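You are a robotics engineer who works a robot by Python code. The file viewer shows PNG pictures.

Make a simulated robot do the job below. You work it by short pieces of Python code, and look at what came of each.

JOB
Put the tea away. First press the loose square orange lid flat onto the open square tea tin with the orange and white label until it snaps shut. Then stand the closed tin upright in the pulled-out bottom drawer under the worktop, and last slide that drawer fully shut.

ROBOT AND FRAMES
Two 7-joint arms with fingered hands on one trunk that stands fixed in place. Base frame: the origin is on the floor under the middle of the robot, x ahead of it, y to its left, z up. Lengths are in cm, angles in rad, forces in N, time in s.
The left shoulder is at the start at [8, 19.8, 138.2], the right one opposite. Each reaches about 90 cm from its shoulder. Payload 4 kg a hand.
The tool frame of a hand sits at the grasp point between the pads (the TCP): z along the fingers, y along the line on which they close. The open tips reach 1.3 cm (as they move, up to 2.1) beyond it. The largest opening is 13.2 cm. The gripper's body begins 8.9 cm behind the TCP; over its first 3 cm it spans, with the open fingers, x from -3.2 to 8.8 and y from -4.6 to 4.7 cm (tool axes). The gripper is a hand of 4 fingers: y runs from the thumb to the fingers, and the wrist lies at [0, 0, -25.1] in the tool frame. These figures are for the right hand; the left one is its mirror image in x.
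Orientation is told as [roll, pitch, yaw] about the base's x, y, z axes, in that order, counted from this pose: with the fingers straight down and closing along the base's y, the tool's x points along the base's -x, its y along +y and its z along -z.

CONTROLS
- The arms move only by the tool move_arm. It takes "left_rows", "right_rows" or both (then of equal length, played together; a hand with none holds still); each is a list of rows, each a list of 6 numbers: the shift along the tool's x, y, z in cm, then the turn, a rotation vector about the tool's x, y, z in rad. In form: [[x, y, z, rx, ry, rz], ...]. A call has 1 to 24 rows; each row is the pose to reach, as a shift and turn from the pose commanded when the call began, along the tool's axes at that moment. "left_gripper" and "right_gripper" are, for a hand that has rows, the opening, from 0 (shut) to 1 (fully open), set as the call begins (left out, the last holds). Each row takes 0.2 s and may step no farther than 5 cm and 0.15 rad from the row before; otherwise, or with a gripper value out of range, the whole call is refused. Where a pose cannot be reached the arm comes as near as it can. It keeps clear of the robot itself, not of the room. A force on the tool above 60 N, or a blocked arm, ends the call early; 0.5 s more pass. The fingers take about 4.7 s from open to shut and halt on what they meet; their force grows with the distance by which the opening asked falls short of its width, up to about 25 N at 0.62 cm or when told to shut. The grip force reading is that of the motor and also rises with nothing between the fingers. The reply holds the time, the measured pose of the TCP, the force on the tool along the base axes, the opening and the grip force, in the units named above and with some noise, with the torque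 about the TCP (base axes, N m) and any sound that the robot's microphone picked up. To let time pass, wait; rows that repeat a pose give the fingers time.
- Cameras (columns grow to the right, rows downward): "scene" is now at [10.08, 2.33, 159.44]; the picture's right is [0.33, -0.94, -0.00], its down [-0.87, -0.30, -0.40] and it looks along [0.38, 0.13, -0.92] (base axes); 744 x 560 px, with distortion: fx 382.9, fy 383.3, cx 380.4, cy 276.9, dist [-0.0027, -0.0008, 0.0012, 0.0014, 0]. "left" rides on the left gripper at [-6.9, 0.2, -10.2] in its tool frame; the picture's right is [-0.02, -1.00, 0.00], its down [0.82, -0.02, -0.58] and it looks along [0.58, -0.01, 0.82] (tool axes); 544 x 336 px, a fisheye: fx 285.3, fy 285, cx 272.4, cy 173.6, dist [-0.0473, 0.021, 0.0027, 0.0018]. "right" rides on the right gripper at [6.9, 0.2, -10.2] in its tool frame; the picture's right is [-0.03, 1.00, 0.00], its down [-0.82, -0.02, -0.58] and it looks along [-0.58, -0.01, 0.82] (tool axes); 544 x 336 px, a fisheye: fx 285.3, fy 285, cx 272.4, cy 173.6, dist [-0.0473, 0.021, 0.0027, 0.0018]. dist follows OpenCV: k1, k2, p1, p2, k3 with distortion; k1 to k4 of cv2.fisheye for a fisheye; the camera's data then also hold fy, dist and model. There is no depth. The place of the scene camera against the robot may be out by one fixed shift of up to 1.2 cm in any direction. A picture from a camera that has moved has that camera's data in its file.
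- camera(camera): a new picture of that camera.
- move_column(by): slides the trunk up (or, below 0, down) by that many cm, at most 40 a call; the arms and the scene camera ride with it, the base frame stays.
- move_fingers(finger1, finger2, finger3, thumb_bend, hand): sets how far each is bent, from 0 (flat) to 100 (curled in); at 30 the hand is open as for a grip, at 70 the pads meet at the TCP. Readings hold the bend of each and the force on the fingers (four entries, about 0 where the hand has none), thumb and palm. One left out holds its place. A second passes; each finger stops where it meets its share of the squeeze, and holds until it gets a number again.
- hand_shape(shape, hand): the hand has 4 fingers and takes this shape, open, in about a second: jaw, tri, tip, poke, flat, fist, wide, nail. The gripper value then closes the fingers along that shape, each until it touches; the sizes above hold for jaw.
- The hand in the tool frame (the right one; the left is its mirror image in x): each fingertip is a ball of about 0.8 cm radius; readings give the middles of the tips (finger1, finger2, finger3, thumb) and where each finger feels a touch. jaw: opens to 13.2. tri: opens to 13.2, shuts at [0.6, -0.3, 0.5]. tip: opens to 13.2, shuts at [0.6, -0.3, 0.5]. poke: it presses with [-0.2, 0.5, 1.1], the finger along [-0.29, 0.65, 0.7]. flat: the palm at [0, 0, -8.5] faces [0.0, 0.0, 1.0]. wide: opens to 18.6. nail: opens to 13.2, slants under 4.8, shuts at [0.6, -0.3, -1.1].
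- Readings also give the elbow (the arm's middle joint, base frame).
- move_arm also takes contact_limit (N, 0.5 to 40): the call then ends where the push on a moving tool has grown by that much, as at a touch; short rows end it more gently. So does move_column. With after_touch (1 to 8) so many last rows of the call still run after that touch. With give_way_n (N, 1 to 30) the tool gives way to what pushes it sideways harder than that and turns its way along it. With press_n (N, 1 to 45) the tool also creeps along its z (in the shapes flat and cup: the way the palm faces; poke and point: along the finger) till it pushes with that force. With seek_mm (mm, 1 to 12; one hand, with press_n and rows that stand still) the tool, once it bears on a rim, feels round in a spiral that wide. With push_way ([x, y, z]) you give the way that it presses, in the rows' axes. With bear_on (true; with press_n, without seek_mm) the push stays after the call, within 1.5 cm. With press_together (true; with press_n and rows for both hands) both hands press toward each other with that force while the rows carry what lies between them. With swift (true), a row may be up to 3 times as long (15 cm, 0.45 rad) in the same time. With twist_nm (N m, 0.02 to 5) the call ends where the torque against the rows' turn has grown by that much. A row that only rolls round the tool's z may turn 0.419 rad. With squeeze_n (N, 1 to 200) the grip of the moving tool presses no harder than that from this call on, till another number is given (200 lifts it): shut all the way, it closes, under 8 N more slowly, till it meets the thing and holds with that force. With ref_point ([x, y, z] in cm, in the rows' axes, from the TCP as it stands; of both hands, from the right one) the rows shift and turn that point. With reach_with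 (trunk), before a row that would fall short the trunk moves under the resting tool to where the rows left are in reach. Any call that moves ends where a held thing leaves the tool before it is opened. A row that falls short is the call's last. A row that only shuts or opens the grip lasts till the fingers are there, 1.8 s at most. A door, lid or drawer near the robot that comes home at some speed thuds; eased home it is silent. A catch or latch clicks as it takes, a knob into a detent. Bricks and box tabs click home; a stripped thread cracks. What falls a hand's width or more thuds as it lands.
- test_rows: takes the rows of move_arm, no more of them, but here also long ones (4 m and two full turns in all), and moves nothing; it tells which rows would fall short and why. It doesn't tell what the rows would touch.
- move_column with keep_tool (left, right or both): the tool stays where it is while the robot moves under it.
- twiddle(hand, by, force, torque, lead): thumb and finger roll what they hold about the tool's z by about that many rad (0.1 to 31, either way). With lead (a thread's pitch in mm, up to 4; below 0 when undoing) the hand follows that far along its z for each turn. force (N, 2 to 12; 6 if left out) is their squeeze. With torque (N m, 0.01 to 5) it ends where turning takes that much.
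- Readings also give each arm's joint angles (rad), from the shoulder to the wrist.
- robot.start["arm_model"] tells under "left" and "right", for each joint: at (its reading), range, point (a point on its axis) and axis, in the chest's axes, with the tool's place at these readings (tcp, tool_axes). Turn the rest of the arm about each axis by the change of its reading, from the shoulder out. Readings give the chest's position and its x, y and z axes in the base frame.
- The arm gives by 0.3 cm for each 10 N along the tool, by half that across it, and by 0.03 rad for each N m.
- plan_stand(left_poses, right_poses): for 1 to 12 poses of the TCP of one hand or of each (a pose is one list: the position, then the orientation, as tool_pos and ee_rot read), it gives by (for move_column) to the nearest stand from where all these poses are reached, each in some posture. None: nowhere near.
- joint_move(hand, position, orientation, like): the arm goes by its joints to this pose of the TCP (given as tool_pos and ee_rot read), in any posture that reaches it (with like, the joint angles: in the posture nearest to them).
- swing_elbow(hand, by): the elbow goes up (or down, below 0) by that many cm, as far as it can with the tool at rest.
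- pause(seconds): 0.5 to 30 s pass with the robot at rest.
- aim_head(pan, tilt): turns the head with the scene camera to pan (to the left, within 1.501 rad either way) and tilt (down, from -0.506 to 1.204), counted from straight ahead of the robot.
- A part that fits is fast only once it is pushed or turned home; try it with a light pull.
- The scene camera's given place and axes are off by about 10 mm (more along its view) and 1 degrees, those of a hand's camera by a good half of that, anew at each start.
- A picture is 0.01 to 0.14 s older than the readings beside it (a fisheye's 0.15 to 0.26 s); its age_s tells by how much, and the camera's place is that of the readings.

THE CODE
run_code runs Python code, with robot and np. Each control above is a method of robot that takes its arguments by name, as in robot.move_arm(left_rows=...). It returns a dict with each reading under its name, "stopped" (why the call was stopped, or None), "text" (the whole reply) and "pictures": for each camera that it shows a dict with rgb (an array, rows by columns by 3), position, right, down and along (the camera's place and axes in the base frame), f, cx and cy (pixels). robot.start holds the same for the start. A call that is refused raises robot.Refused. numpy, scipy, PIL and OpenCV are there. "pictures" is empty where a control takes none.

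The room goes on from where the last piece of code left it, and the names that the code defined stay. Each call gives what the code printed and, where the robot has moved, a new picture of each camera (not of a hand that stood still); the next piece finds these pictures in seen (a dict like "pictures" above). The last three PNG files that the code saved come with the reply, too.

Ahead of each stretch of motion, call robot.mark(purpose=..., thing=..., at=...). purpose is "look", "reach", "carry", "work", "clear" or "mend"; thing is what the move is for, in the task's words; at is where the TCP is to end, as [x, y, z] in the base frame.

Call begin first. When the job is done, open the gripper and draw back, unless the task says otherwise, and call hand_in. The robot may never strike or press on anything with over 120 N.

Request:
begin()

```text
The code runs in /workdir/runs/start0.
time: 0.0
left_tool_pos: [52.51, 27.07, 112.11]
left_ee_rot: [0.001, 0.0, 0.001]
left_ft_force: [-0.6, 0.3, -0.9]
left_moment: [-0.06, 0.02, -0.03]
left_grip_width: 13.18
left_gripper_force: 0.2
left_shape: jaw
left_bend: [30.0, 30.0, 30.0, 30.0]
left_finger forces: [0.0, 0.0, 0.0, 0.1, 0.1, 0.0]
left_fingertips: [[-1.84, 7.37, 0.44], [1.87, 7.36, 0.52], [1.8, -7.36, 0.47], [-1.82, -7.44, 0.39]]
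left_joint angles: [0.164, -0.021, 1.674, 0.401, 1.258, -2.822, 2.665]
left_elbow: [23.98, 22.5, 126.44]
right_tool_pos: [60.29, -20.17, 116.5]
right_ee_rot: [-0.002, -0.001, 0.001]
right_ft_force: [-0.2, 0.6, -0.6]
right_moment: [0.0, 0.01, 0.02]
right_grip_width: 13.17
right_gripper_force: 0.0
right_shape: jaw
right_bend: [30.0, 30.0, 30.0, 30.0]
right_finger forces: [0.1, 0.0, 0.1, 0.0, 0.0, 0.0]
right_fingertips: [[1.85, 7.34, 0.5], [-1.83, 7.34, 0.56], [-1.82, -7.38, 0.5], [1.79, -7.39, 0.5]]
right_joint angles: [0.009, 0.476, 1.321, 0.265, 1.843, 2.864, 0.265]
right_elbow: [31.33, -19.84, 130.41]
trunk travel left (down, up): [-79.1, 4.9]
chest position: [0.31, -0.09, 138.24]
chest axes: [[1.0, 0.0, -0.0029], [0.0, 1.0, -0.0002], [0.0029, 0.0002, 1.0]]
head pan, tilt: [0.333, 1.155]
at 0 s; pictures: scene, right, left
```

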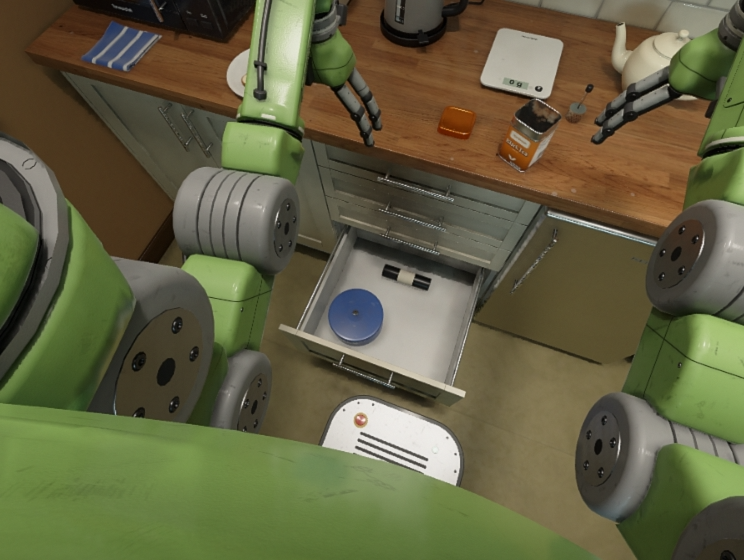

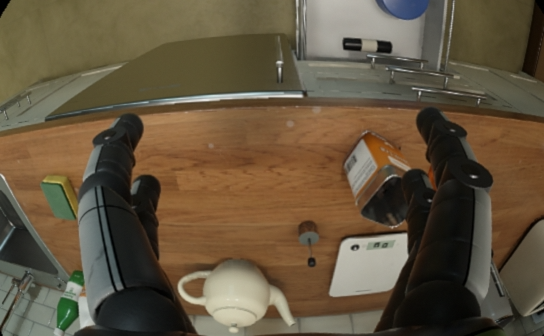

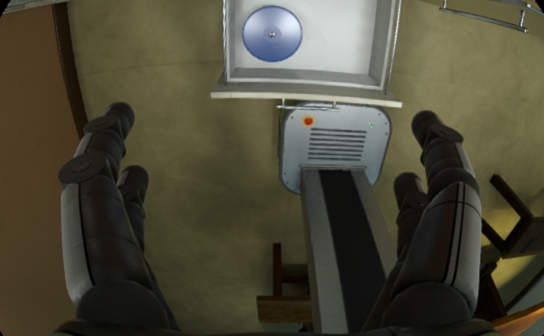

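```python
from PIL import Image
import cv2, json
S=robot.start
print(S.keys())
for k,p in S['pictures'].items():
    print(k,{a:(b if a!='rgb' else b.shape) for a,b in p.items()})
print(S['arm_model'])
def crop(p,box,sc,name):
    im=Image.fromarray(p['rgb']).crop(box); im=im.resize((im.width*sc,im.height*sc),Image.BICUBIC); im.save(name)
P0=S['pictures']
crop(P0['scene'],(420,70,620,200),6,'a.png')
crop(P0['scene'],(260,140,540,420),4,'b.png')
crop(P0['right'],(280,0,544,260),4,'c.png')
print([m for m in dir(robot) if not m.startswith('_')])
```

```text
dict_keys(['stopped', 'text', 'time', 'left_tool_pos', 'left_ee_rot', 'left_ft_force', 'left_moment', 'left_grip_width', 'left_gripper_force', 'left_shape', 'left_bend', 'left_finger forces', 'left_fingertips', 'left_joint angles', 'left_elbow', 'right_tool_pos', 'right_ee_rot', 'right_ft_force', 'right_moment', 'right_grip_width', 'right_gripper_force', 'right_shape', 'right_bend', 'right_finger forces', 'right_fingertips', 'right_joint angles', 'right_elbow', 'trunk travel left (down, up)', 'chest position', 'chest axes', 'head pan, tilt', 'pictures', 'arm_model'])
scene {'position': array([ 10.08,   2.33, 159.44]), 'right': array([ 3.276e-01, -9.448e-01, -8.000e-04]), 'down': array([-0.8656, -0.2998, -0.401 ]), 'along': array([ 0.3787,  0.132 , -0.9161]), 'f': 382.9, 'cx': 380.4, 'cy': 276.9, 'fy': 383.3, 'dist': array([-0.0027, -0.0008,  0.0012,  0.0014,  0.    ]), 'model': 'radial', 'age_s': 0.124, 'rgb': (560, 744, 3)}
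right {'position': array([ 53.37, -19.94, 126.75]), 'right': array([0.0266, 0.9997, 0.0011]), 'down': array([ 0.8165, -0.0223,  0.5769]), 'along': array([ 0.5767, -0.0145, -0.8168]), 'f': 285.3, 'cx': 272.4, 'cy': 173.6, 'fy': 285.0, 'dist': array([-0.0473,  0.021 ,  0.0027,  0.0018]), 'model': 'fisheye', 'age_s': 0.174, 'rgb': (336, 544, 3)}
left {'position': array([ 59.53,  27.22, 122.09]), 'right': array([ 2.370e-02, -9.997e-01, -9.000e-04]), 'down': array([-0.8165, -0.0199,  0.577 ]), 'along': array([-0.5769, -0.0129, -0.8168]), 'f': 285.3, 'cx': 272.4, 'cy': 173.6, 'fy': 285.0, 'dist': array([-0.0473,  0.021 ,  0.0027,  0.0018]), 'model': 'fisheye', 'age_s': 0.22, 'rgb': (336, 544, 3)}
{'left': {'at': [0.16458, -0.02042, 1.6729, 0.40195, 1.25856, -2.82255, 2.66477], 'range': [[-1.8675, 1.8675], [-1.15192, 2.16421], [-0.45379, 1.65806], [0.03491, 2.56563], [-2.86234, 2.86234], [-2.86234, 2.86234], [-3.00197, 3.00197]], 'point': [[7.57, 19.73, 10.04], [7.6, 19.73, 0.04], [7.31, 19.67, -16.75], [23.52, 22.37, -11.74], [33.69, 24.06, -10.36], [51.79, 27.07, -0.66], [51.83, 27.08, -7.66]], 'axis': [[-0.0029, -0.0002, 1.0], [0.1638, -0.9865, 0.0003], [0.1638, -0.9865, 0.0003], [0.1638, -0.9865, 0.0003], [-0.872, -0.145, -0.4676], [-0.7727, -0.3978, 0.4946], [-0.0064, -0.0016, 1.0]], 'slides': [False, False, False, False, False, False, False], 'tcp': [51.95, 27.11, -25.79], 'tool_axes': [[-1.0, 0.0006, -0.0064], [0.0006, 1.0, 0.0016], [0.0064, 0.0016, -1.0]]}, 'right': {'at': [0.00855, 0.47717, 1.32034, 0.26616, 1.84394, 2.86339, 0.26442], 'range': [[-1.8675, 1.8675], [-1.15192, 2.16421], [-0.45379, 1.65806], [0.03491, 2.56563], [-2.86234, 2.86234], [-2.86234, 2.86234], [-3.00197, 3.00197]], 'point': [[7.57, -19.78, 10.04], [7.6, -19.78, 0.03], [15.36, -19.84, -14.86], [30.89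, -19.98, -7.53], [41.19, -20.06, -6.06], [59.44, -20.22, 3.81], [59.48, -20.22, -3.19]], 'axis': [[0.0029, 0.0002, -1.0], [-0.0086, -1.0, -0.0002], [-0.0086, -1.0, -0.0002], [-0.0086, -1.0, -0.0002], [0.8796, -0.0076, 0.4756], [0.8385, 0.2265, -0.4955], [0.0055, 0.0004, -1.0]], 'slides': [False, False, False, False, False, False, False], 'tcp': [59.58, -20.21, -21.32], 'tool_axes': [[-1.0, 0.0001, -0.0054], [0.0001, 1.0, 0.0004], [0.0055, 0.0004, -1.0]]}}
['Refused', 'start']
at 0 s; pictures: a.png, b.png, c.png
```

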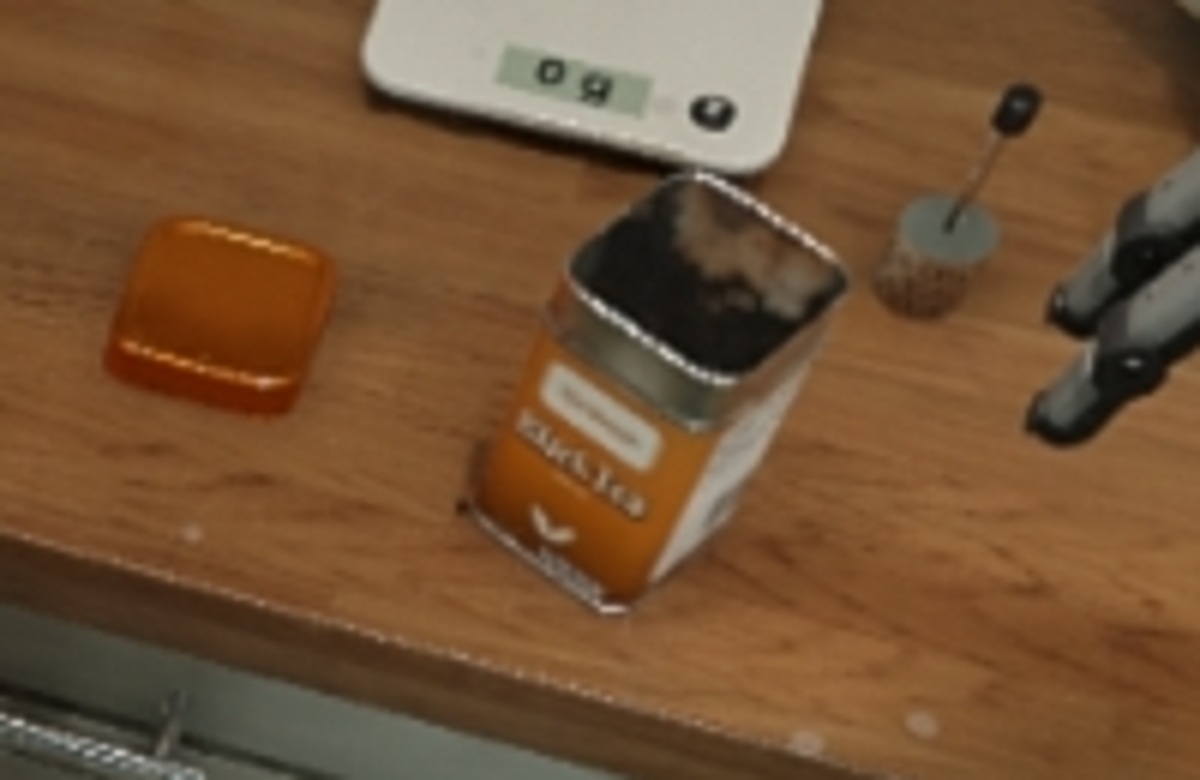

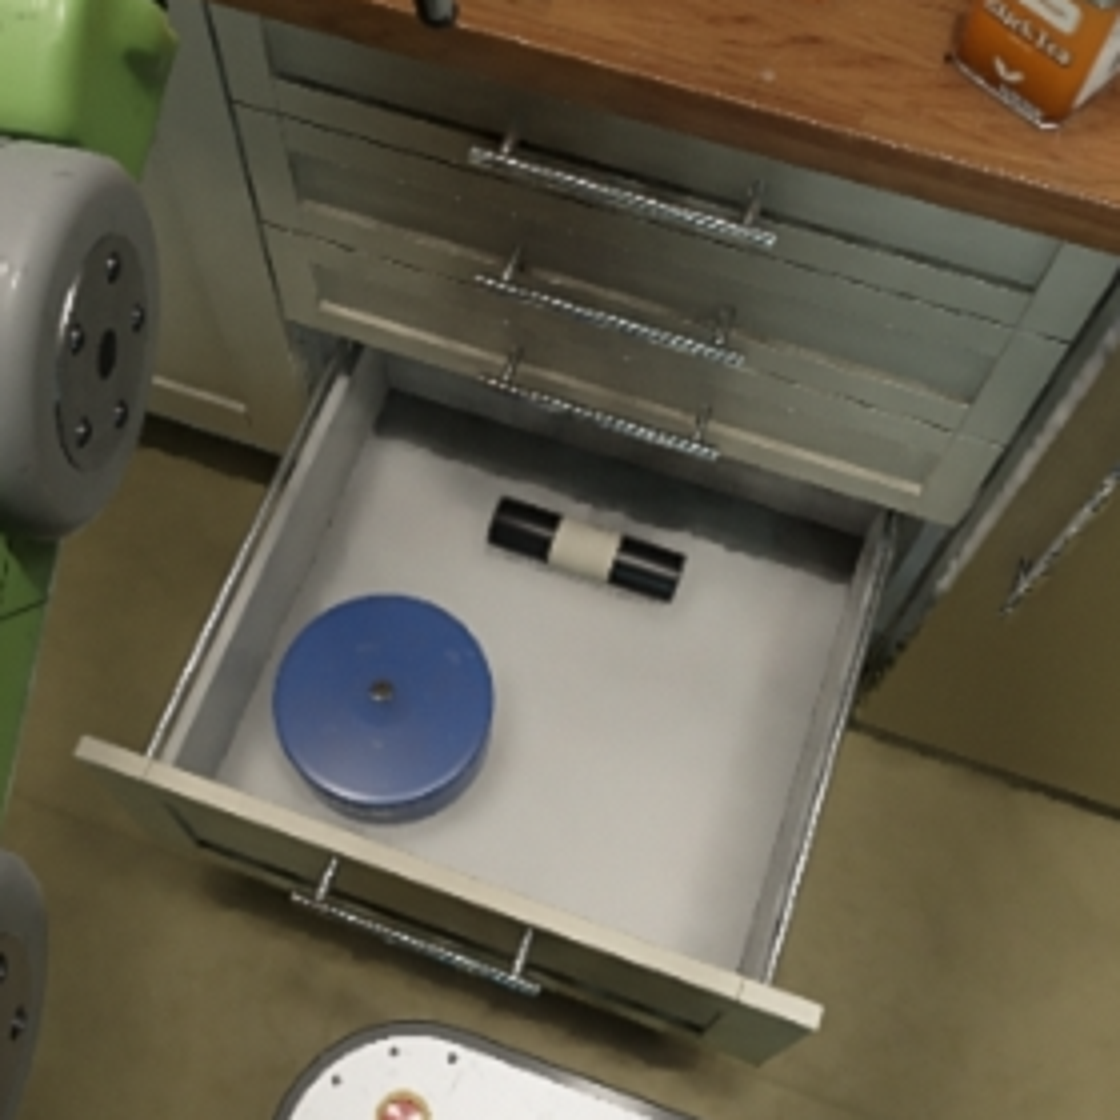

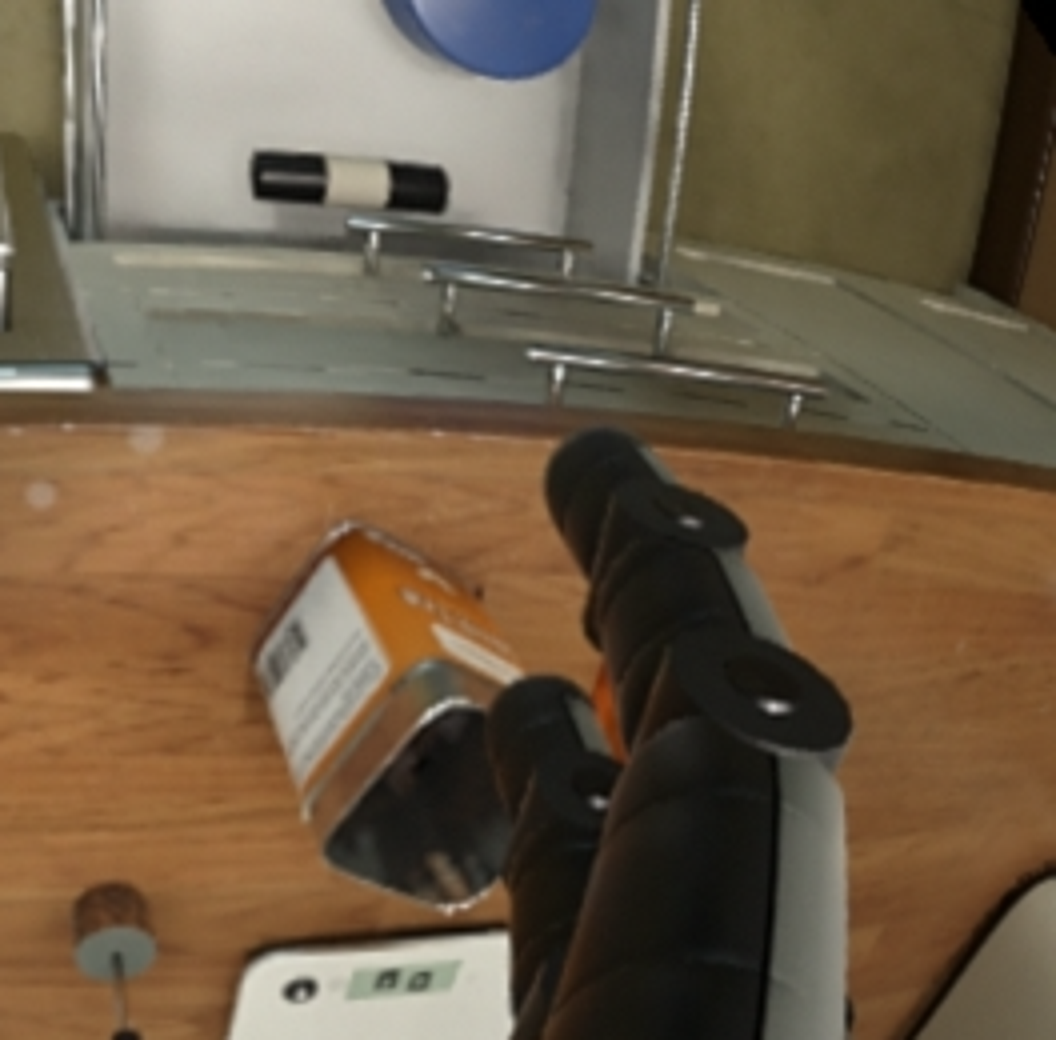

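```python
from scipy.spatial.transform import Rotation as Rot
from scipy.optimize import least_squares
np.set_printoptions(precision=2,suppress=True,linewidth=150)
def KM(p): return np.array([[p['f'],0,p['cx']],[0,p.get('fy',p['f']),p['cy']],[0,0,1.]])
def CR(p): return np.array([p['right'],p['down'],p['along']]).T
def ray(p,uv):
    uv=np.array(uv,float).reshape(-1,1,2)
    if p['model']=='fisheye': n=cv2.fisheye.undistortPoints(uv,KM(p),np.array(p['dist'],float))
    else: n=cv2.undistortPoints(uv,KM(p),np.array(p['dist'],float))
    n=n.reshape(-1,2); d=np.c_[n,np.ones(len(n))]@CR(p).T
    d/=np.linalg.norm(d,axis=1)[:,None]
    return d[0] if len(d)==1 else d
def proj(p,X):
    X=np.array(X,float).reshape(-1,3); c=(X-p['position'])@CR(p)
    if p['model']=='fisheye':
        r=np.hypot(c[:,0],c[:,1]); th=np.arctan2(r,c[:,2]); k=p['dist']
        td=th*(1+k[0]*th**2+k[1]*th**4+k[2]*th**6+k[3]*th**8)
        uv=np.c_[p['f']*td*c[:,0]/(r+1e-12)+p['cx'],p['fy']*td*c[:,1]/(r+1e-12)+p['cy']]
    else:
        uv=cv2.projectPoints(c,np.zeros(3),np.zeros(3),KM(p),np.array(p['dist'],float))[0].reshape(-1,2)
    return uv
def onz(p,uv,z):
    d=np.atleast_2d(ray(p,uv)); t=(z-p['position'][2])/d[:,2]; X=p['position']+d*t[:,None]
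    return X[0] if len(X)==1 else X
def tri(*obs):
    A=np.zeros((3,3));b=np.zeros(3)
    for p,uv in obs:
        d=ray(p,uv);M=np.eye(3)-np.outer(d,d);A+=M;b+=M@p['position']
    X=np.linalg.solve(A,b)
    e=[np.linalg.norm(np.cross(X-p['position'],ray(p,uv))) for p,uv in obs]
    return X,np.array(e)
sc,rc,lc=P0['scene'],P0['right'],P0['left']
A=lambda x,y:(420+(x+.5)/6-.5,70+(y+.5)/6-.5)
B=lambda x,y:(260+(x+.5)/4-.5,140+(y+.5)/4-.5)
C=lambda x,y:(280+(x+.5)/4-.5,(y+.5)/4-.5)
for n,a,c in [('spot',A(921,724),C(40,493)),('spot2',A(806,742),C(146,438)),('button',A(712,112),C(299,991)),('tin bottom corner',A(615,610),C(345,524)),('tin top near',A(725,380),C(445,705)),('tin top right',A(848,275),C(325,855)),('tin top far',A(695,172),C(452,908)),('infuser',A(948,228),C(117,957)),('crumb',A(463,508),C(479,593)),
   ('h1 right',B(774,240),C(528,354)),('h1 left',B(470,153),C(826,390)),('h2 right',B(744,360),C(424,273)),('h3 right',B(718,453),C(347,224)),('h3 left',B(480,377),C(592,246)),('roll',B(585,548),C(358,182))]:
    print(n,*tri((sc,a),(rc,c)))
crop(lc,(190,0,430,200),5,'a.png')
```

```text
spot [ 67.45 -18.58  95.87] [0.47 0.47]
spot2 [ 66.03 -15.3   95.14] [0.41 0.41]
button [90.19 -7.09 97.54] [0.57 0.57]
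tin bottom corner [69.18 -8.38 95.11] [0.1 0.1]
tin top near [ 69.47  -8.34 105.13] [0.2 0.2]
tin top right [ 73.84 -11.05 105.97] [0.35 0.35]
tin top far [ 77.61  -5.93 104.99] [0.53 0.53]
infuser [ 84.2  -15.46 100.09] [0.4 0.4]
crumb [72.21 -2.54 94.58] [0.06 0.06]
h1 right [66.59  3.65 83.06] [0.22 0.22]
h1 left [66.95 22.97 82.39] [0.01 0.01]
h2 right [66.27  3.43 70.08] [0.42 0.42]
h3 right [66.5   3.38 56.21] [0.53 0.53]
h3 left [66.41 22.23 56.37] [0.1 0.1]
roll [67.34 12.7  30.15] [0.8 0.8]
at 0 s; pictures: a.png
```

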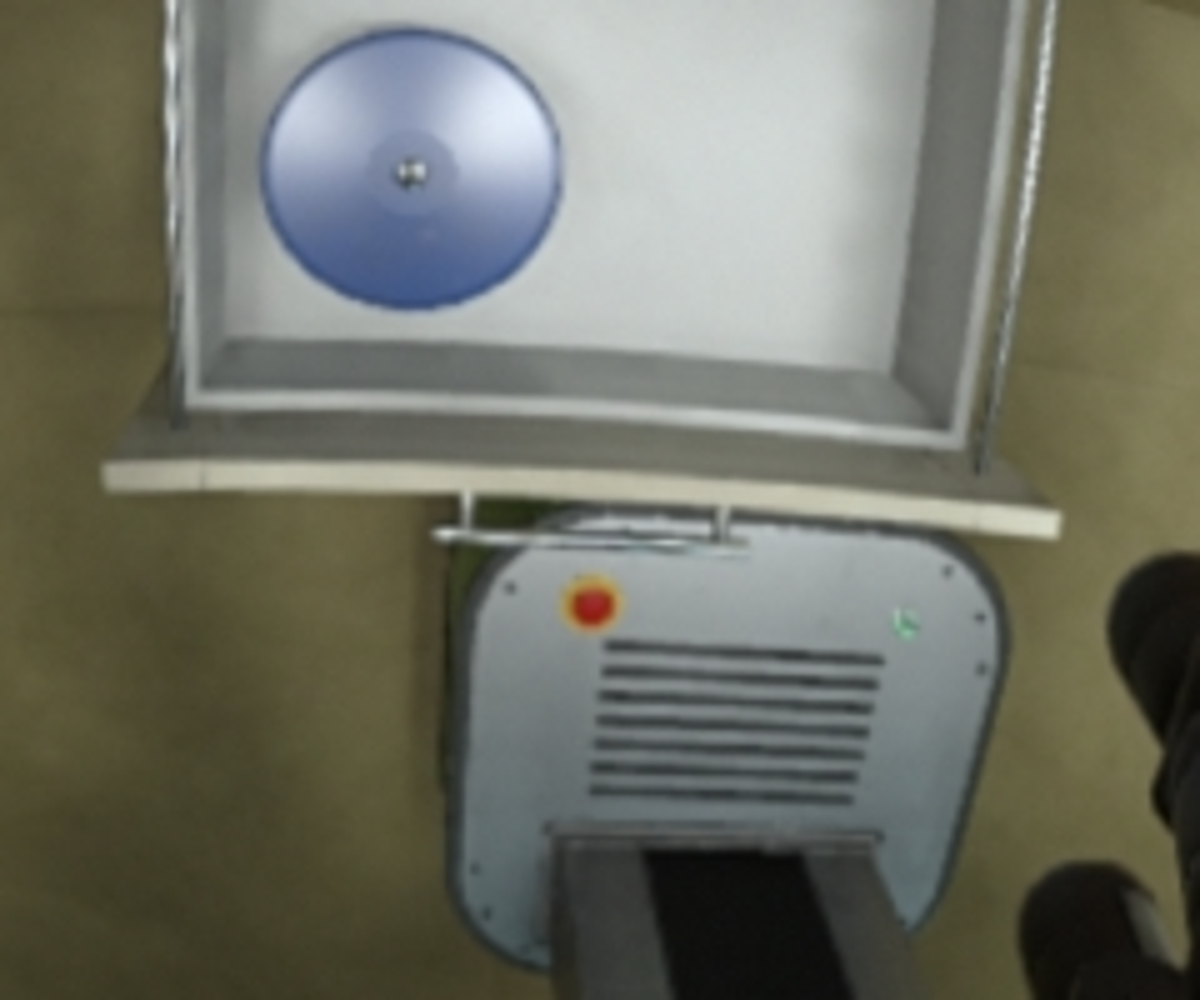

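```python
D=lambda x,y:(190+(x+.5)/5-.5,(y+.5)/5-.5)
for n,a,c in [('front top left outer',B(76,757),D(104,491)),('front top left inner',B(85,736),D(104,462)),('front top right outer',B(818,1033),D(1058,538)),('front top right inner',B(822,1008),D(1060,511)),('handle left',B(292,897),D(433,535)),('handle right',B(540,990),D(748,548)),('blue knob',B(381,690),D(411,173)),('estop',(360.5,420),D(591,605))]:
    print(n,*tri((sc,a),(lc,c)))
print('lid',onz(sc,[A(165,215),A(335,255),A(295,385),A(112,345)],96.5))
print('lid bottom',onz(sc,[A(105,375),A(285,415)],95))
print('tin top',onz(sc,[A(570,275),A(695,172),A(848,275),A(725,382)],105.2))
print('edge',onz(sc,[A(0,532),A(880,778)],95))
R0=np.diag([-1.,1,-1])
def Rm(rpy): return Rot.from_euler('xyz',rpy).as_matrix()@R0
def rpy(R): return Rot.from_matrix(R@R0.T).as_euler('xyz')
for h in ['left','right']:
    T=np.array(S[h+'_tool_pos'])+np.array(S[h+'_fingertips'])@Rm(S[h+'_ee_rot']).T
    print(h,T,proj(sc,T))
crop(sc,(300,0,420,160),6,'a.png')
crop(sc,(570,0,744,160),6,'b.png')
for z in [15,20,25,28]:
    print(z,onz(lc,[D(230,340),D(892,372)],z),onz(rc,[C(565,230),C(580,80)],z),onz(sc,[B(215,775),B(388,392),B(850,560),B(738,968)],z))
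```

```text
front top left outer [30.92 44.37 42.63] [0.75 0.75]
front top left inner [32.74 44.36 42.57] [0.66 0.66]
front top right outer [ 29.95 -16.37  40.44] [0.65 0.65]
front top right inner [ 31.81 -16.23  40.22] [0.68 0.68]
handle left [26.76 24.71 39.12] [0.67 0.67]
handle right [26.45  4.29 38.05] [0.76 0.76]
blue knob [48.31 26.43 26.93] [0.88 0.88]
estop [14.76 11.95 22.44] [0.75 0.75]
lid [[80.47 11.04 96.5 ]
 [80.57  4.6  96.5 ]
 [73.98  4.48 96.5 ]
 [73.66 11.18 96.5 ]]
lid bottom [[73.69 11.24 95.  ]
 [73.99  4.53 95.  ]]
tin top [[ 72.43  -2.93 105.2 ]
 [ 78.19  -5.88 105.2 ]
 [ 75.31 -11.23 105.2 ]
 [ 69.6   -8.3  105.2 ]]
edge [[ 65.45  12.77  95.  ]
 [ 65.11 -18.15  95.  ]]
left [[ 54.34  34.44 111.68]
 [ 50.63  34.43 111.6 ]
 [ 50.72  19.71 111.63]
 [ 54.34  19.63 111.71]] [[287.34 107.04]
 [278.12 123.02]
 [361.38 144.86]
 [369.45 128.44]]
right [[ 58.43 -12.83 115.98]
 [ 62.11 -12.83 115.93]
 [ 62.12 -27.55 116.02]
 [ 58.51 -27.56 116.01]] [[586.56 141.38]
 [589.35 123.79]
 [692.84 148.54]
 [692.51 167.37]]
15 [[ 33.16  40.76  15.  ]
 [ 33.29 -11.28  15.  ]] [[72.81 43.37 15.  ]
 [55.77 43.26 15.  ]] [[ 38.79  39.86  15.  ]
 [ 83.89  38.89  15.  ]
 [ 80.96 -12.79  15.  ]
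 [ 37.81 -12.71  15.  ]]
20 [[34.39 40.12 20.  ]
 [34.52 -9.49 20.  ]] [[71.94 40.53 20.  ]
 [55.67 40.43 20.  ]] [[ 37.79  38.56  20.  ]
 [ 81.33  37.62  20.  ]
 [ 78.5  -12.27  20.  ]
 [ 36.85 -12.19  20.  ]]
25 [[35.62 39.49 25.  ]
 [35.74 -7.69 25.  ]] [[71.07 37.7  25.  ]
 [55.56 37.61 25.  ]] [[ 36.8   37.26  25.  ]
 [ 78.78  36.36  25.  ]
 [ 76.05 -11.75  25.  ]
 [ 35.89 -11.67  25.  ]]
28 [[36.36 39.11 28.  ]
 [36.48 -6.61 28.  ]] [[70.55 36.   28.  ]
 [55.5  35.91 28.  ]] [[ 36.2   36.48  28.  ]
 [ 77.25  35.6   28.  ]
 [ 74.58 -11.43  28.  ]
 [ 35.32 -11.35  28.  ]]
at 0 s; pictures: a.png, b.png
```

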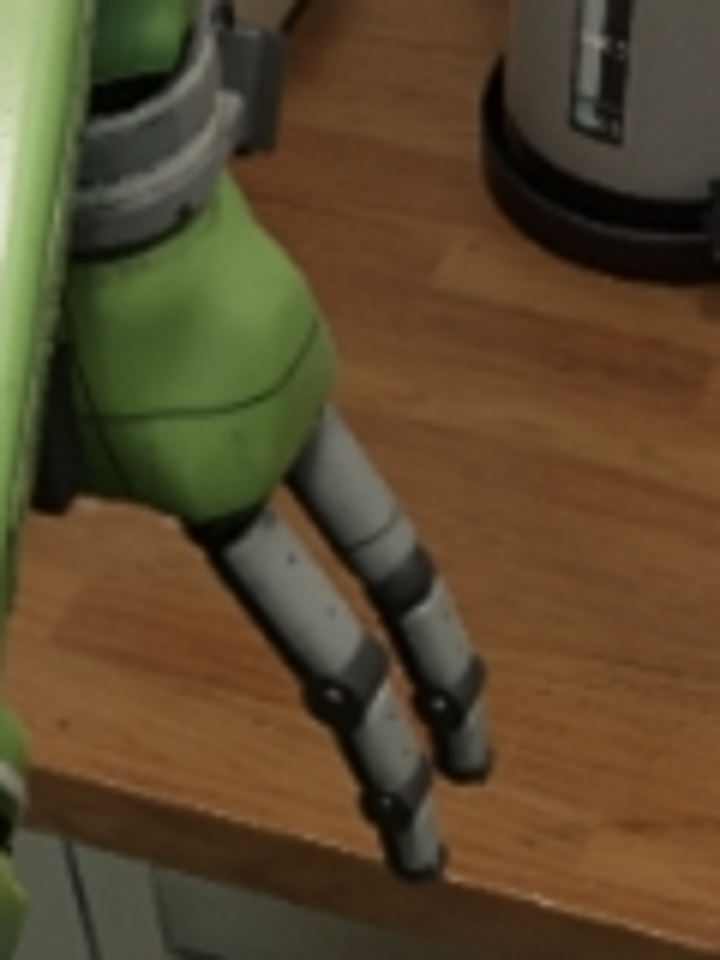

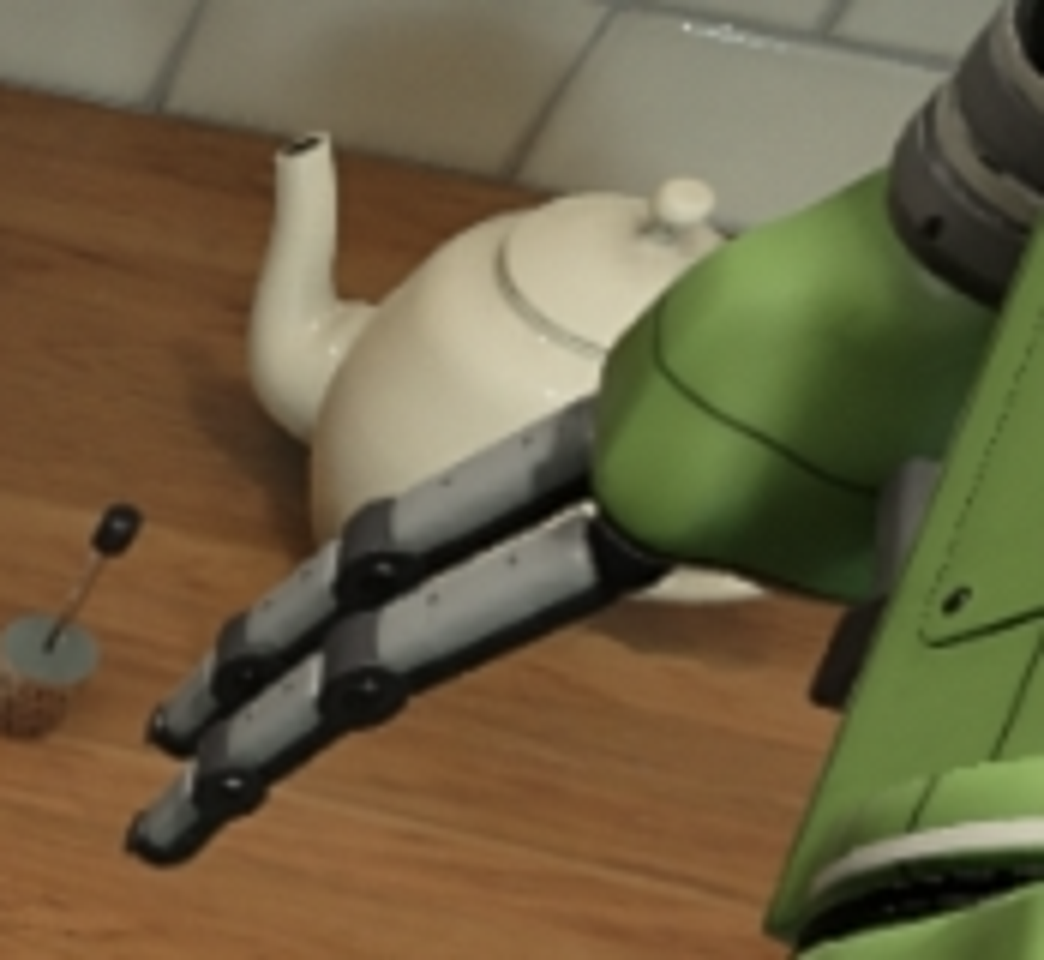

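```python
def adj(p,d):
    q=dict(p); Rc=CR(p); U,_,Vt=np.linalg.svd(Rc); Rc=U@Vt
    q['position']=p['position']+Rc@d[:3]; Rn=Rc@Rot.from_rotvec(d[3:]).as_matrix()
    q['right'],q['down'],q['along']=Rn.T; return q
pairs_r=[(A(921,724),C(40,493)),(A(806,742),C(146,438)),(A(712,112),C(299,991)),(A(948,228),C(117,957)),(A(463,508),C(479,593)),(B(774,240),C(528,354)),(B(470,153),C(826,390)),(B(744,360),C(424,273)),(B(718,453),C(347,224)),(B(480,377),C(592,246)),(B(585,548),C(358,182)),(A(615,610),C(345,524))]
pairs_l=[(B(76,757),D(104,491)),(B(85,736),D(104,462)),(B(818,1033),D(1058,538)),(B(822,1008),D(1060,511)),(B(292,897),D(433,535)),(B(540,990),D(748,548)),(B(381,690),D(411,173)),((360.5,420),D(591,605))]
known=[([50.72,19.71,111.63],(369,142)),([54.34,19.63,111.71],(377,125.5)),([58.43,-12.83,115.98],(596.3,138.2)),([62.11,-12.83,115.93],(599,120.3))]
X0=[tri((sc,a),(rc,b))[0] for a,b in pairs_r]+[tri((sc,a),(lc,b))[0] for a,b in pairs_l]
def res(v):
    s,r,l=adj(sc,v[:6]),adj(rc,v[6:12]),adj(lc,v[12:18]); X=v[18:].reshape(-1,3); o=[]
    n=len(pairs_r)
    o+=list((proj(s,X)-np.array([a for a,b in pairs_r+pairs_l])).ravel()/.5)
    o+=list((proj(r,X[:n])-np.array([b for a,b in pairs_r])).ravel()/.5)
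    o+=list((proj(l,X[n:])-np.array([b for a,b in pairs_l])).ravel()/.5)
    o+=list((proj(s,[k for k,_ in known])-np.array([u for _,u in known])).ravel()/.7)
    o+=list(v[:3]/.9)+list(v[3:6]/.012)+list(v[6:9]/.35)+list(v[9:12]/.007)+list(v[12:15]/.35)+list(v[15:18]/.007)
    o+=[(X[5,2]-X[6,2])/.1,(X[8,2]-X[9,2])/.1,(X[n,2]-X[n+2,2])/.1,(X[n+1,2]-X[n+3,2])/.1,(X[n+4,2]-X[n+5,2])/.1,(X[0,2]-X[4,2])/.1,(X[1,2]-X[4,2])/.2]
    o+=list((X[5,:2]-X[8,:2])/.2)+list((X[6,:2]-X[9,:2])/.2)+[(X[5,1]-X[n+5,1])/.5,(X[6,1]-X[n+4,1])/.5]
    return np.array(o)
sol=least_squares(res,np.r_[np.zeros(18),np.ravel(X0)],loss='soft_l1')
v=sol.x; print(sol.cost); print(np.round(v[:18].reshape(3,6)*[1,1,1,57.3,57.3,57.3],2)); print(v[18:].reshape(-1,3))
dS,dR,dL=v[:6],v[6:12],v[12:18]
s1,r1,l1=adj(sc,dS),adj(rc,dR),adj(lc,dL)
zt=v[18:].reshape(-1,3)[[0,1,4],2].mean();print(zt)
print('lid',onz(s1,[A(165,215),A(335,255),A(295,385),A(112,345)],zt+1.7))
for a,c in [(A(725,380),C(445,705)),(A(848,275),C(325,855)),(A(695,172),C(452,908))]: print(*tri((s1,a),(r1,c)))
print('edge',onz(s1,[A(0,532),A(880,778)],zt))
for z in [12,15,18,20]:
    print(z,onz(l1,[D(230,340),D(892,372)],z)[:,1],onz(r1,[C(565,230),C(580,80)],z)[:,1],onz(s1,[B(215,775),B(388,392),B(850,560),B(738,968)],z)[:,1])
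for t in [20,25,30,35,40]:
    print(t,robot.plan_stand(right_poses=[[77,9,97,0,-np.radians(t),0]]))
```

```text
7.977878257144932
[[ 0.17  0.32 -0.01 -0.13 -1.13 -0.39]
 [-0.48  0.23 -0.14 -0.07 -0.51  0.03]
 [-0.16  0.11 -0.11 -0.16 -0.23 -0.  ]]
[[ 70.57 -18.77  90.57]
 [ 68.49 -15.07  90.54]
 [ 96.31  -5.9   92.22]
 [ 91.55 -15.37  93.45]
 [ 74.82  -1.18  90.56]
 [ 68.42   5.3   78.69]
 [ 68.43  25.59  78.68]
 [ 68.19   5.13  64.45]
 [ 68.5    5.16  49.25]
 [ 68.43  25.52  49.25]
 [ 69.77  15.5   19.78]
 [ 71.74  -7.48  90.8 ]
 [ 29.72  46.06  40.81]
 [ 31.56  46.08  40.66]
 [ 29.36 -15.13  40.81]
 [ 31.22 -14.96  40.65]
 [ 25.69  25.87  37.96]
 [ 25.67   5.33  37.95]
 [ 47.46  27.82  25.79]
 [ 13.7   13.04  21.74]]
90.55630853433638
lid [[83.79 13.27 92.26]
 [83.89  6.44 92.26]
 [76.96  6.23 92.26]
 [76.63 13.32 92.26]]
[ 71.99  -7.4  101.88] [0.05 0.05]
[ 77.49 -10.31 102.15] [0.06 0.06]
[ 81.04  -4.77 101.62] [0.12 0.12]
edge [[ 68.05  14.95  90.56]
 [ 67.78 -17.79  90.56]]
12 [ 41.76 -11.81] [43.57 43.55] [ 42.88  42.45 -10.24 -10.8 ]
15 [ 41.37 -10.75] [41.9  41.88] [ 42.05  41.63  -9.99 -10.54]
18 [40.98 -9.68] [40.23 40.21] [ 41.22  40.8   -9.74 -10.28]
20 [40.72 -8.97] [39.11 39.1 ] [ 40.66  40.26  -9.57 -10.1 ]
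20 {'stopped': None, 'text': 'by: None', 'by': None, 'pictures': {}}
25 {'stopped': None, 'text': 'by: None', 'by': None, 'pictures': {}}
30 {'stopped': None, 'text': 'by: None', 'by': None, 'pictures': {}}
35 {'stopped': None, 'text': 'by: None', 'by': None, 'pictures': {}}
40 {'stopped': None, 'text': 'by: -20.0', 'by': -20.0, 'pictures': {}}
at 0 s; pictures: scene
```

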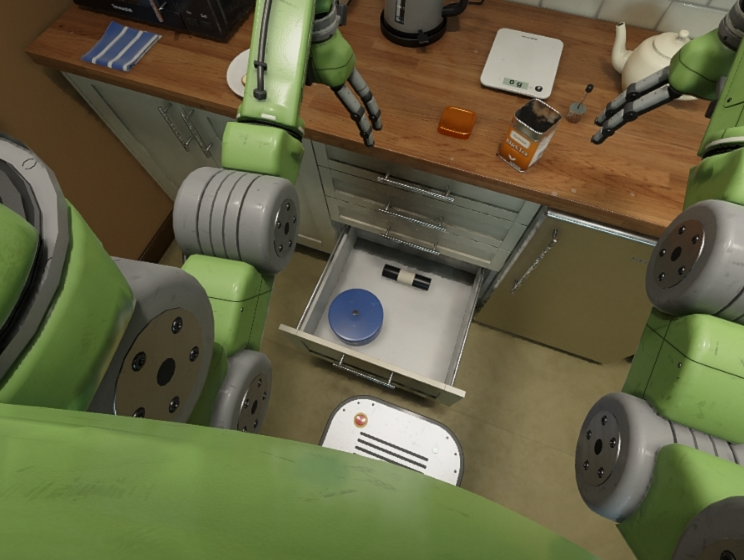

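```python
for h in ['left','right']:
  for t in [20,25,30,35,40,45,50]:
    th=np.radians(t)
    f=lambda ps: robot.plan_stand(**{h+'_poses':ps})['by']
    lid=[81,9.8,93.5,0,-th,0]; tin=[77,-6.4,104.5,0,-th,-.48]; tg=[76.5,-6.1,98,0,-th,-.48]
    print(h,t,f([lid]),f([tin]),f([tg]),f([lid,tin,tg]),f([[52,3,24,0,-th,0]]))
```

```text
left 20 None None None None -60.0
left 25 None None None None -60.0
left 30 -20.0 -10.0 -20.0 None -60.0
left 35 -20.0 -10.0 -20.0 -20.0 -60.0
left 40 -20.0 -10.0 -20.0 -20.0 -60.0
left 45 -20.0 -10.0 -20.0 -20.0 -60.0
left 50 -30.0 -10.0 -20.0 -20.0 -60.0
right 20 None None None None -60.0
right 25 None None None None -60.0
right 30 None -10.0 -20.0 None -60.0
right 35 None -10.0 -20.0 None -60.0
right 40 None -10.0 -20.0 None -60.0
right 45 None -10.0 -20.0 None -60.0
right 50 -30.0 -10.0 -20.0 -30.0 -60.0
at 0 s; pictures: scene
```

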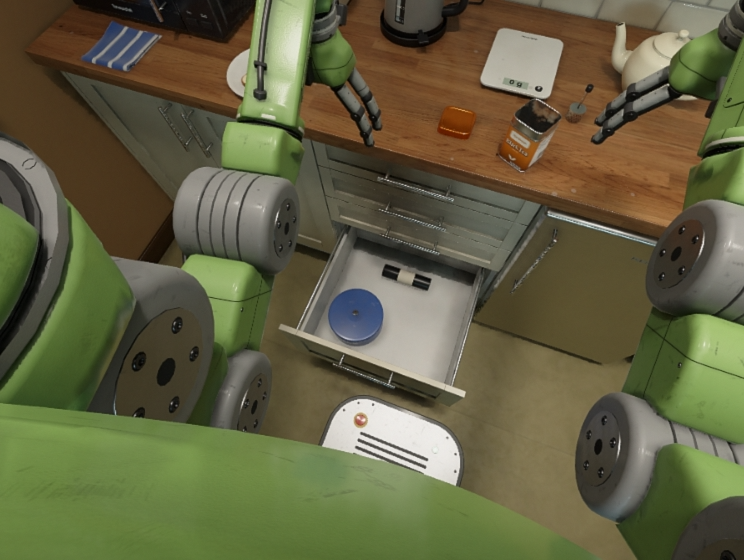

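```python
print('fridge handle',tri((s1,(556,229)),(r1,(280,82))),tri((s1,(512,292)),(r1,(278,35))))
def Rt(tilt,yaw=0,roll=0): return Rm([np.radians(roll),-np.radians(tilt),np.radians(yaw)])
last={'r':S}
def pose(h,r=None):
    r=r or last['r']; return np.array(r[h+'_tool_pos'],float),Rm(r[h+'_ee_rot'])
cmd={h:pose(h) for h in ['left','right']}
from scipy.spatial.transform import Slerp
from scipy.interpolate import PchipInterpolator
def path(h,wps,n=None,step=2.5,rstep=.08,start=None,ease=True):
    p0,Ra=start or cmd[h]
    Ps=np.array([p0]+[w[0] for w in wps],float); Rs=Rot.from_matrix([Ra]+[w[1] for w in wps])
    seg=np.maximum(np.linalg.norm(np.diff(Ps,axis=0),axis=1)/step,(Rs[:-1].inv()*Rs[1:]).magnitude()/rstep)+1e-6
    s=np.r_[0,np.cumsum(seg)]
    n=n or int(min(24,max(2,np.ceil(s[-1]*1.15))))
    u=np.arange(1,n+1)/n
    if ease: u=.5*u+.5*(3*u**2-2*u**3)
    u=np.clip(u*s[-1],0,s[-1])
    return list(zip(PchipInterpolator(s,Ps)(u),Slerp(s,Rs)(u).as_matrix()))
def torows(h,poses):
    p0,Ra=cmd[h]
    return [[float(x) for x in np.r_[Ra.T@(p-p0),Rot.from_matrix(Ra.T@R).as_rotvec()]] for p,R in poses]
def show(r,hs=('left',)):
    print('t',r.get('time'),'stopped:',r['stopped'],'chest',r.get('chest position'))
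    for h in hs:
        print(' ',{k[len(h)+1:]:r[k] for k in r if k.startswith(h+'_')})
    ex={k:r[k] for k in r if k not in S and not k.startswith(('left_','right_'))}
    if ex: print('  extra',ex)
def go(left=None,right=None,n=None,step=2.5,rstep=.08,ease=True,test=False,quiet=False,**kw):
    W={h:w for h,w in (('left',left),('right',right)) if w}
    n=n or max(len(path(h,w,step=step,rstep=rstep)) for h,w in W.items())
    Pp={h:path(h,w,n=n,step=step,rstep=rstep,ease=ease) for h,w in W.items()}
    a={h+'_rows':torows(h,Pp[h]) for h in W}
    if test: 
        print(robot.test_rows(**a)['text']); return
    r=robot.move_arm(**a,**kw); last['r']=r
    for h in W: cmd[h]=pose(h) if r['stopped'] or np.linalg.norm(pose(h)[0]-Pp[h][-1][0])>.5 else Pp[h][-1]
    if not quiet: show(r,tuple(W))
    return r
def column(by,**kw):
    r=robot.move_column(by=by,**kw); last['r']=r
    for h in cmd: cmd[h]=pose(h)
    show(r,('left','right')); return r
AM=S['arm_model']
def fk(h,q):
    m=AM[h]; R=np.eye(3); t=np.zeros(3); pts=[]
    for i in range(7):
        p=np.array(m['point'][i]); a=np.array(m['axis'][i]); pts.append(R@p+t)
        Ri=Rot.from_rotvec(a/np.linalg.norm(a)*(q[i]-m['at'][i])).as_matrix()
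        t=t+R@(p-Ri@p); R=R@Ri
    return R@np.array(m['tcp'])+t,R@np.array(m['tool_axes']).T,np.array(pts)
def ik(h,p,R,cz,q0):
    c=np.array([.31,-.09,cz]); rg=np.array(AM[h]['range'])
    def f(q):
        a,b,_=fk(h,q); return np.r_[a+c-p,30*Rot.from_matrix(b.T@R).as_rotvec(),.05*(q-q0)]
    s=least_squares(f,np.clip(q0,rg[:,0]+1e-3,rg[:,1]-1e-3),bounds=(rg[:,0],rg[:,1]))
    return s.x,np.linalg.norm(s.fun[:6]),fk(h,s.x)[2]+c
q=np.array(S['left_joint angles'])
for n,p,R,cz in [('w0',[65,16,114],Rt(20),138),('w1',[78,9,116],Rt(35),138),('lid',[81,9.8,93.5],Rt(35),118),('tin',[77,-6.4,104.5],Rt(35,-27),118),('tg',[76.5,-6.1,98],Rt(35,-27),118),('back',[55,3,100],Rt(35,-27),118),('low',[54,3,65],Rt(35,-27),118),('dr',[54,3,24],Rt(35,-27),78),('dr0',[54,3,24],Rt(35,0),78),('up',[45,8,50],Rt(30,0),78),('push0',[26,25,39],Rt(10,0),78),('push1',[45,20,39],Rt(35,0),78),('push2',[70,18,38],Rt(55,0),78)]:
    q,e,pts=ik('left',np.array(p,float),R,cz,q); print(n,q,round(e,2),'elbow',pts[2],pts[3],'wrist',pts[5])
go(left=[([74,7,116],Rt(35))],right=[([54,-22,121],Rt(35,30))],test=True)
```

```text
fridge handle (array([ 67.72, -19.93,  79.67]), array([0.09, 0.09])) (array([ 63.31, -19.71,  48.69]), array([0.01, 0.01]))
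w0 [-0.07  0.24  1.27  0.63  0.78 -2.24  2.44] 0.0 elbow [ 11.87  19.34 121.72] [ 28.81  18.07 124.26] wrist [ 56.41  16.   137.62]
w1 [-0.19  0.67  0.8   0.53  0.4  -1.69  2.26] 0.0 elbow [ 18.19  17.68 124.91] [ 34.95  14.48 126.89] wrist [ 63.59   9.   136.59]
lid [-0.17  0.82  0.61  0.46  0.35 -1.53  2.18] 0.0 elbow [ 20.01  17.61 106.58] [ 36.91  14.78 107.86] wrist [ 66.59   9.8  114.09]
tin [-0.33  1.02  0.64  0.38  0.61 -1.73  1.98] 0.0 elbow [ 21.44  14.95 109.27] [ 36.93   9.59 114.44] wrist [ 64.16   0.15 125.09]
tg [-0.33  0.85  0.67  0.46  0.58 -1.65  1.94] 0.0 elbow [ 19.82  15.54 106.94] [ 35.86  10.02 109.66] wrist [ 63.66   0.45 118.59]
back [-0.29 -0.24  1.49  1.18  0.95 -2.31  2.29] 0.0 elbow [  4.07  20.78 101.73] [20.44 15.96 99.82] wrist [ 42.16   9.55 120.59]
low [-0.3  -0.39  0.84  1.13  0.43 -1.15  1.67] 0.0 elbow [  1.83  21.5  102.5 ] [11.94 18.44 88.94] wrist [41.16  9.55 85.58]
dr [-0.3  -0.38  0.82  1.11  0.43 -1.12  1.66] 0.0 elbow [ 2.04 21.44 62.41] [12.04 18.41 48.76] wrist [41.16  9.55 44.58]
dr0 [-0.49 -0.33  0.79  1.09  0.01 -1.2   2.48] 0.0 elbow [ 3.17 22.16 62.13] [12.65 17.19 48.69] wrist [39.59  3.   44.59]
up [-0.44 -0.88  1.56  1.52  0.52 -2.13  2.67] 0.0 elbow [-3.77 25.2  67.33] [ 8.33 19.48 56.56] wrist [32.44  8.   71.76]
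push0 [ 0.37 -1.15  0.99  2.17  0.94 -2.34  2.09] 0.0 elbow [-6.35 14.04 71.17] [-5.5  14.37 54.01] wrist [21.64 25.   63.75]
push1 [ 0.02 -0.73  0.81  1.96  0.53 -1.72  2.08] 0.0 elbow [-3.21 19.46 65.46] [ 1.74 19.55 49.01] wrist [30.59 20.   59.59]
push2 [-0.04 -0.    0.49  1.34  0.23 -1.02  1.89] 0.0 elbow [ 7.91 19.64 61.25] [19.01 19.21 48.14] wrist [49.41 18.   52.41]
every row is in reach
left fingertips at the last pose, as now bent (base frame): [[75.7, 14.4, 116.7], [72.7, 14.4, 114.6], [72.7, -0.4, 114.6], [75.7, -0.4, 116.7]]
right fingertips at the last pose, as now bent (base frame): [[49.1, -16.2, 119.6], [51.6, -14.7, 121.7], [59.0, -27.6, 121.7], [56.5, -29.0, 119.6]]
at 0 s; pictures: scene
```

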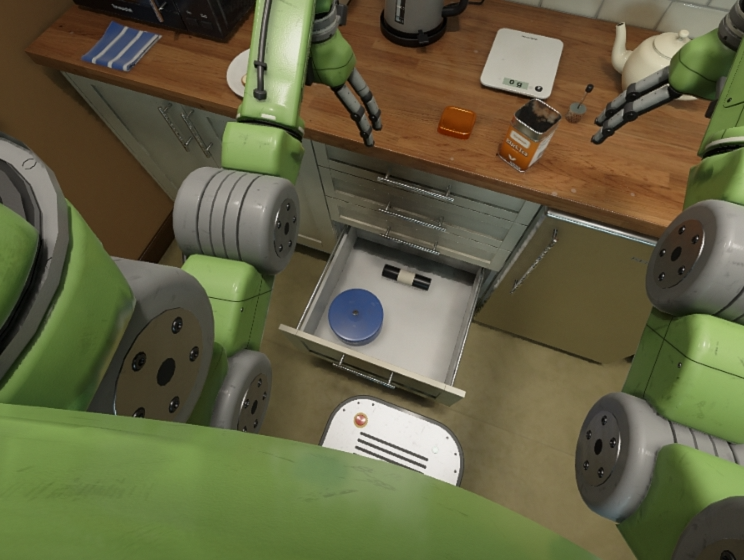

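```python
robot.mark(purpose='reach',thing='loose square orange lid',at=[81,9.8,93.5])
r=go(left=[([75,8.5,115.5],Rt(35))],right=[([54,-25,121],Rt(35,36))],step=2.2,rstep=.07)
views=[]
def snap(tag,cams=('left','right','scene')):
    d={'tag':tag,'r':last['r']}
    for c in cams:
        o=robot.camera(camera=c); d[c]=o['pictures'][c]
    views.append(d); return d
V1=snap('w1')
print(r['text'])
print(robot.camera(camera='left').keys())
crop(V1['left'],(0,0,544,336),3,'a.png')
```

```text
t 4.5 stopped: None chest [0.38, -0.1, 137.85]
  {'tool_pos': [74.94, 8.4, 115.42], 'ee_rot': [0.001, -0.612, -0.002], 'ft_force': [-0.4, -0.6, 0.6], 'moment': [-0.02, 0.01, 0.0], 'grip_width': 13.18, 'gripper_force': 0.0, 'shape': 'jaw', 'bend': [30.0, 30.0, 30.0, 30.0], 'finger forces': [0.0, 0.1, 0.0, 0.0, 0.0, 0.0], 'fingertips': [[-1.84, 7.37, 0.44], [1.87, 7.36, 0.52], [1.8, -7.36, 0.47], [-1.82, -7.44, 0.39]], 'joint angles': [-0.211, 0.483, 0.958, 0.641, 0.435, -1.785, 2.309], 'elbow': [32.36, 14.55, 124.49]}
  {'tool_pos': [53.95, -25.13, 121.04], 'ee_rot': [0.004, -0.611, 0.622], 'ft_force': [0.7, 0.0, 0.7], 'moment': [-0.04, -0.03, -0.03], 'grip_width': 13.17, 'gripper_force': 0.0, 'shape': 'jaw', 'bend': [30.0, 30.0, 30.0, 30.0], 'finger forces': [0.1, 0.0, 0.0, 0.0, 0.0, 0.0], 'fingertips': [[1.85, 7.34, 0.5], [-1.83, 7.34, 0.56], [-1.82, -7.38, 0.5], [1.79, -7.39, 0.5]], 'joint angles': [0.386, -0.25, 1.632, 1.009, 2.639, 2.595, -0.168], 'elbow': [20.29, -24.48, 121.83]}
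  extra {"left joints allow a turn about the tool's z of": [5.411, -0.698], "right joints allow a turn about the tool's z of": [3.316, -2.793]}
time: 4.5
left_tool_pos: [74.94, 8.4, 115.42]
left_ee_rot: [0.001, -0.612, -0.002]
left_ft_force: [-0.4, -0.6, 0.6]
left_moment: [-0.02, 0.01, 0.0]
left_grip_width: 13.18
left_gripper_force: 0.0
left_shape: jaw
left_bend: [30.0, 30.0, 30.0, 30.0]
left_finger forces: [0.0, 0.1, 0.0, 0.0, 0.0, 0.0]
left_fingertips: [[-1.84, 7.37, 0.44], [1.87, 7.36, 0.52], [1.8, -7.36, 0.47], [-1.82, -7.44, 0.39]]
left_joint angles: [-0.211, 0.483, 0.958, 0.641, 0.435, -1.785, 2.309]
left_elbow: [32.36, 14.55, 124.49]
right_tool_pos: [53.95, -25.13, 121.04]
right_ee_rot: [0.004, -0.611, 0.622]
right_ft_force: [0.7, 0.0, 0.7]
right_moment: [-0.04, -0.03, -0.03]
right_grip_width: 13.17
right_gripper_force: 0.0
right_shape: jaw
right_bend: [30.0, 30.0, 30.0, 30.0]
right_finger forces: [0.1, 0.0, 0.0, 0.0, 0.0, 0.0]
right_fingertips: [[1.85, 7.34, 0.5], [-1.83, 7.34, 0.56], [-1.82, -7.38, 0.5], [1.79, -7.39, 0.5]]
right_joint angles: [0.386, -0.25, 1.632, 1.009, 2.639, 2.595, -0.168]
right_elbow: [20.29, -24.48, 121.83]
left joints allow a turn about the tool's z of: [5.411, -0.698]
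right joints allow a turn about the tool's z of: [3.316, -2.793]
trunk travel left (down, up): [-79.1, 4.9]
chest position: [0.38, -0.1, 137.85]
chest axes: [[1.0, 0.0, -0.0027], [0.0, 1.0, 0.0006], [0.0027, -0.0006, 1.0]]
head pan, tilt: [0.333, 1.155]
dict_keys(['stopped', 'text', 'taken', 'pictures'])
at 4 s; pictures: scene, right, left, a.png
```

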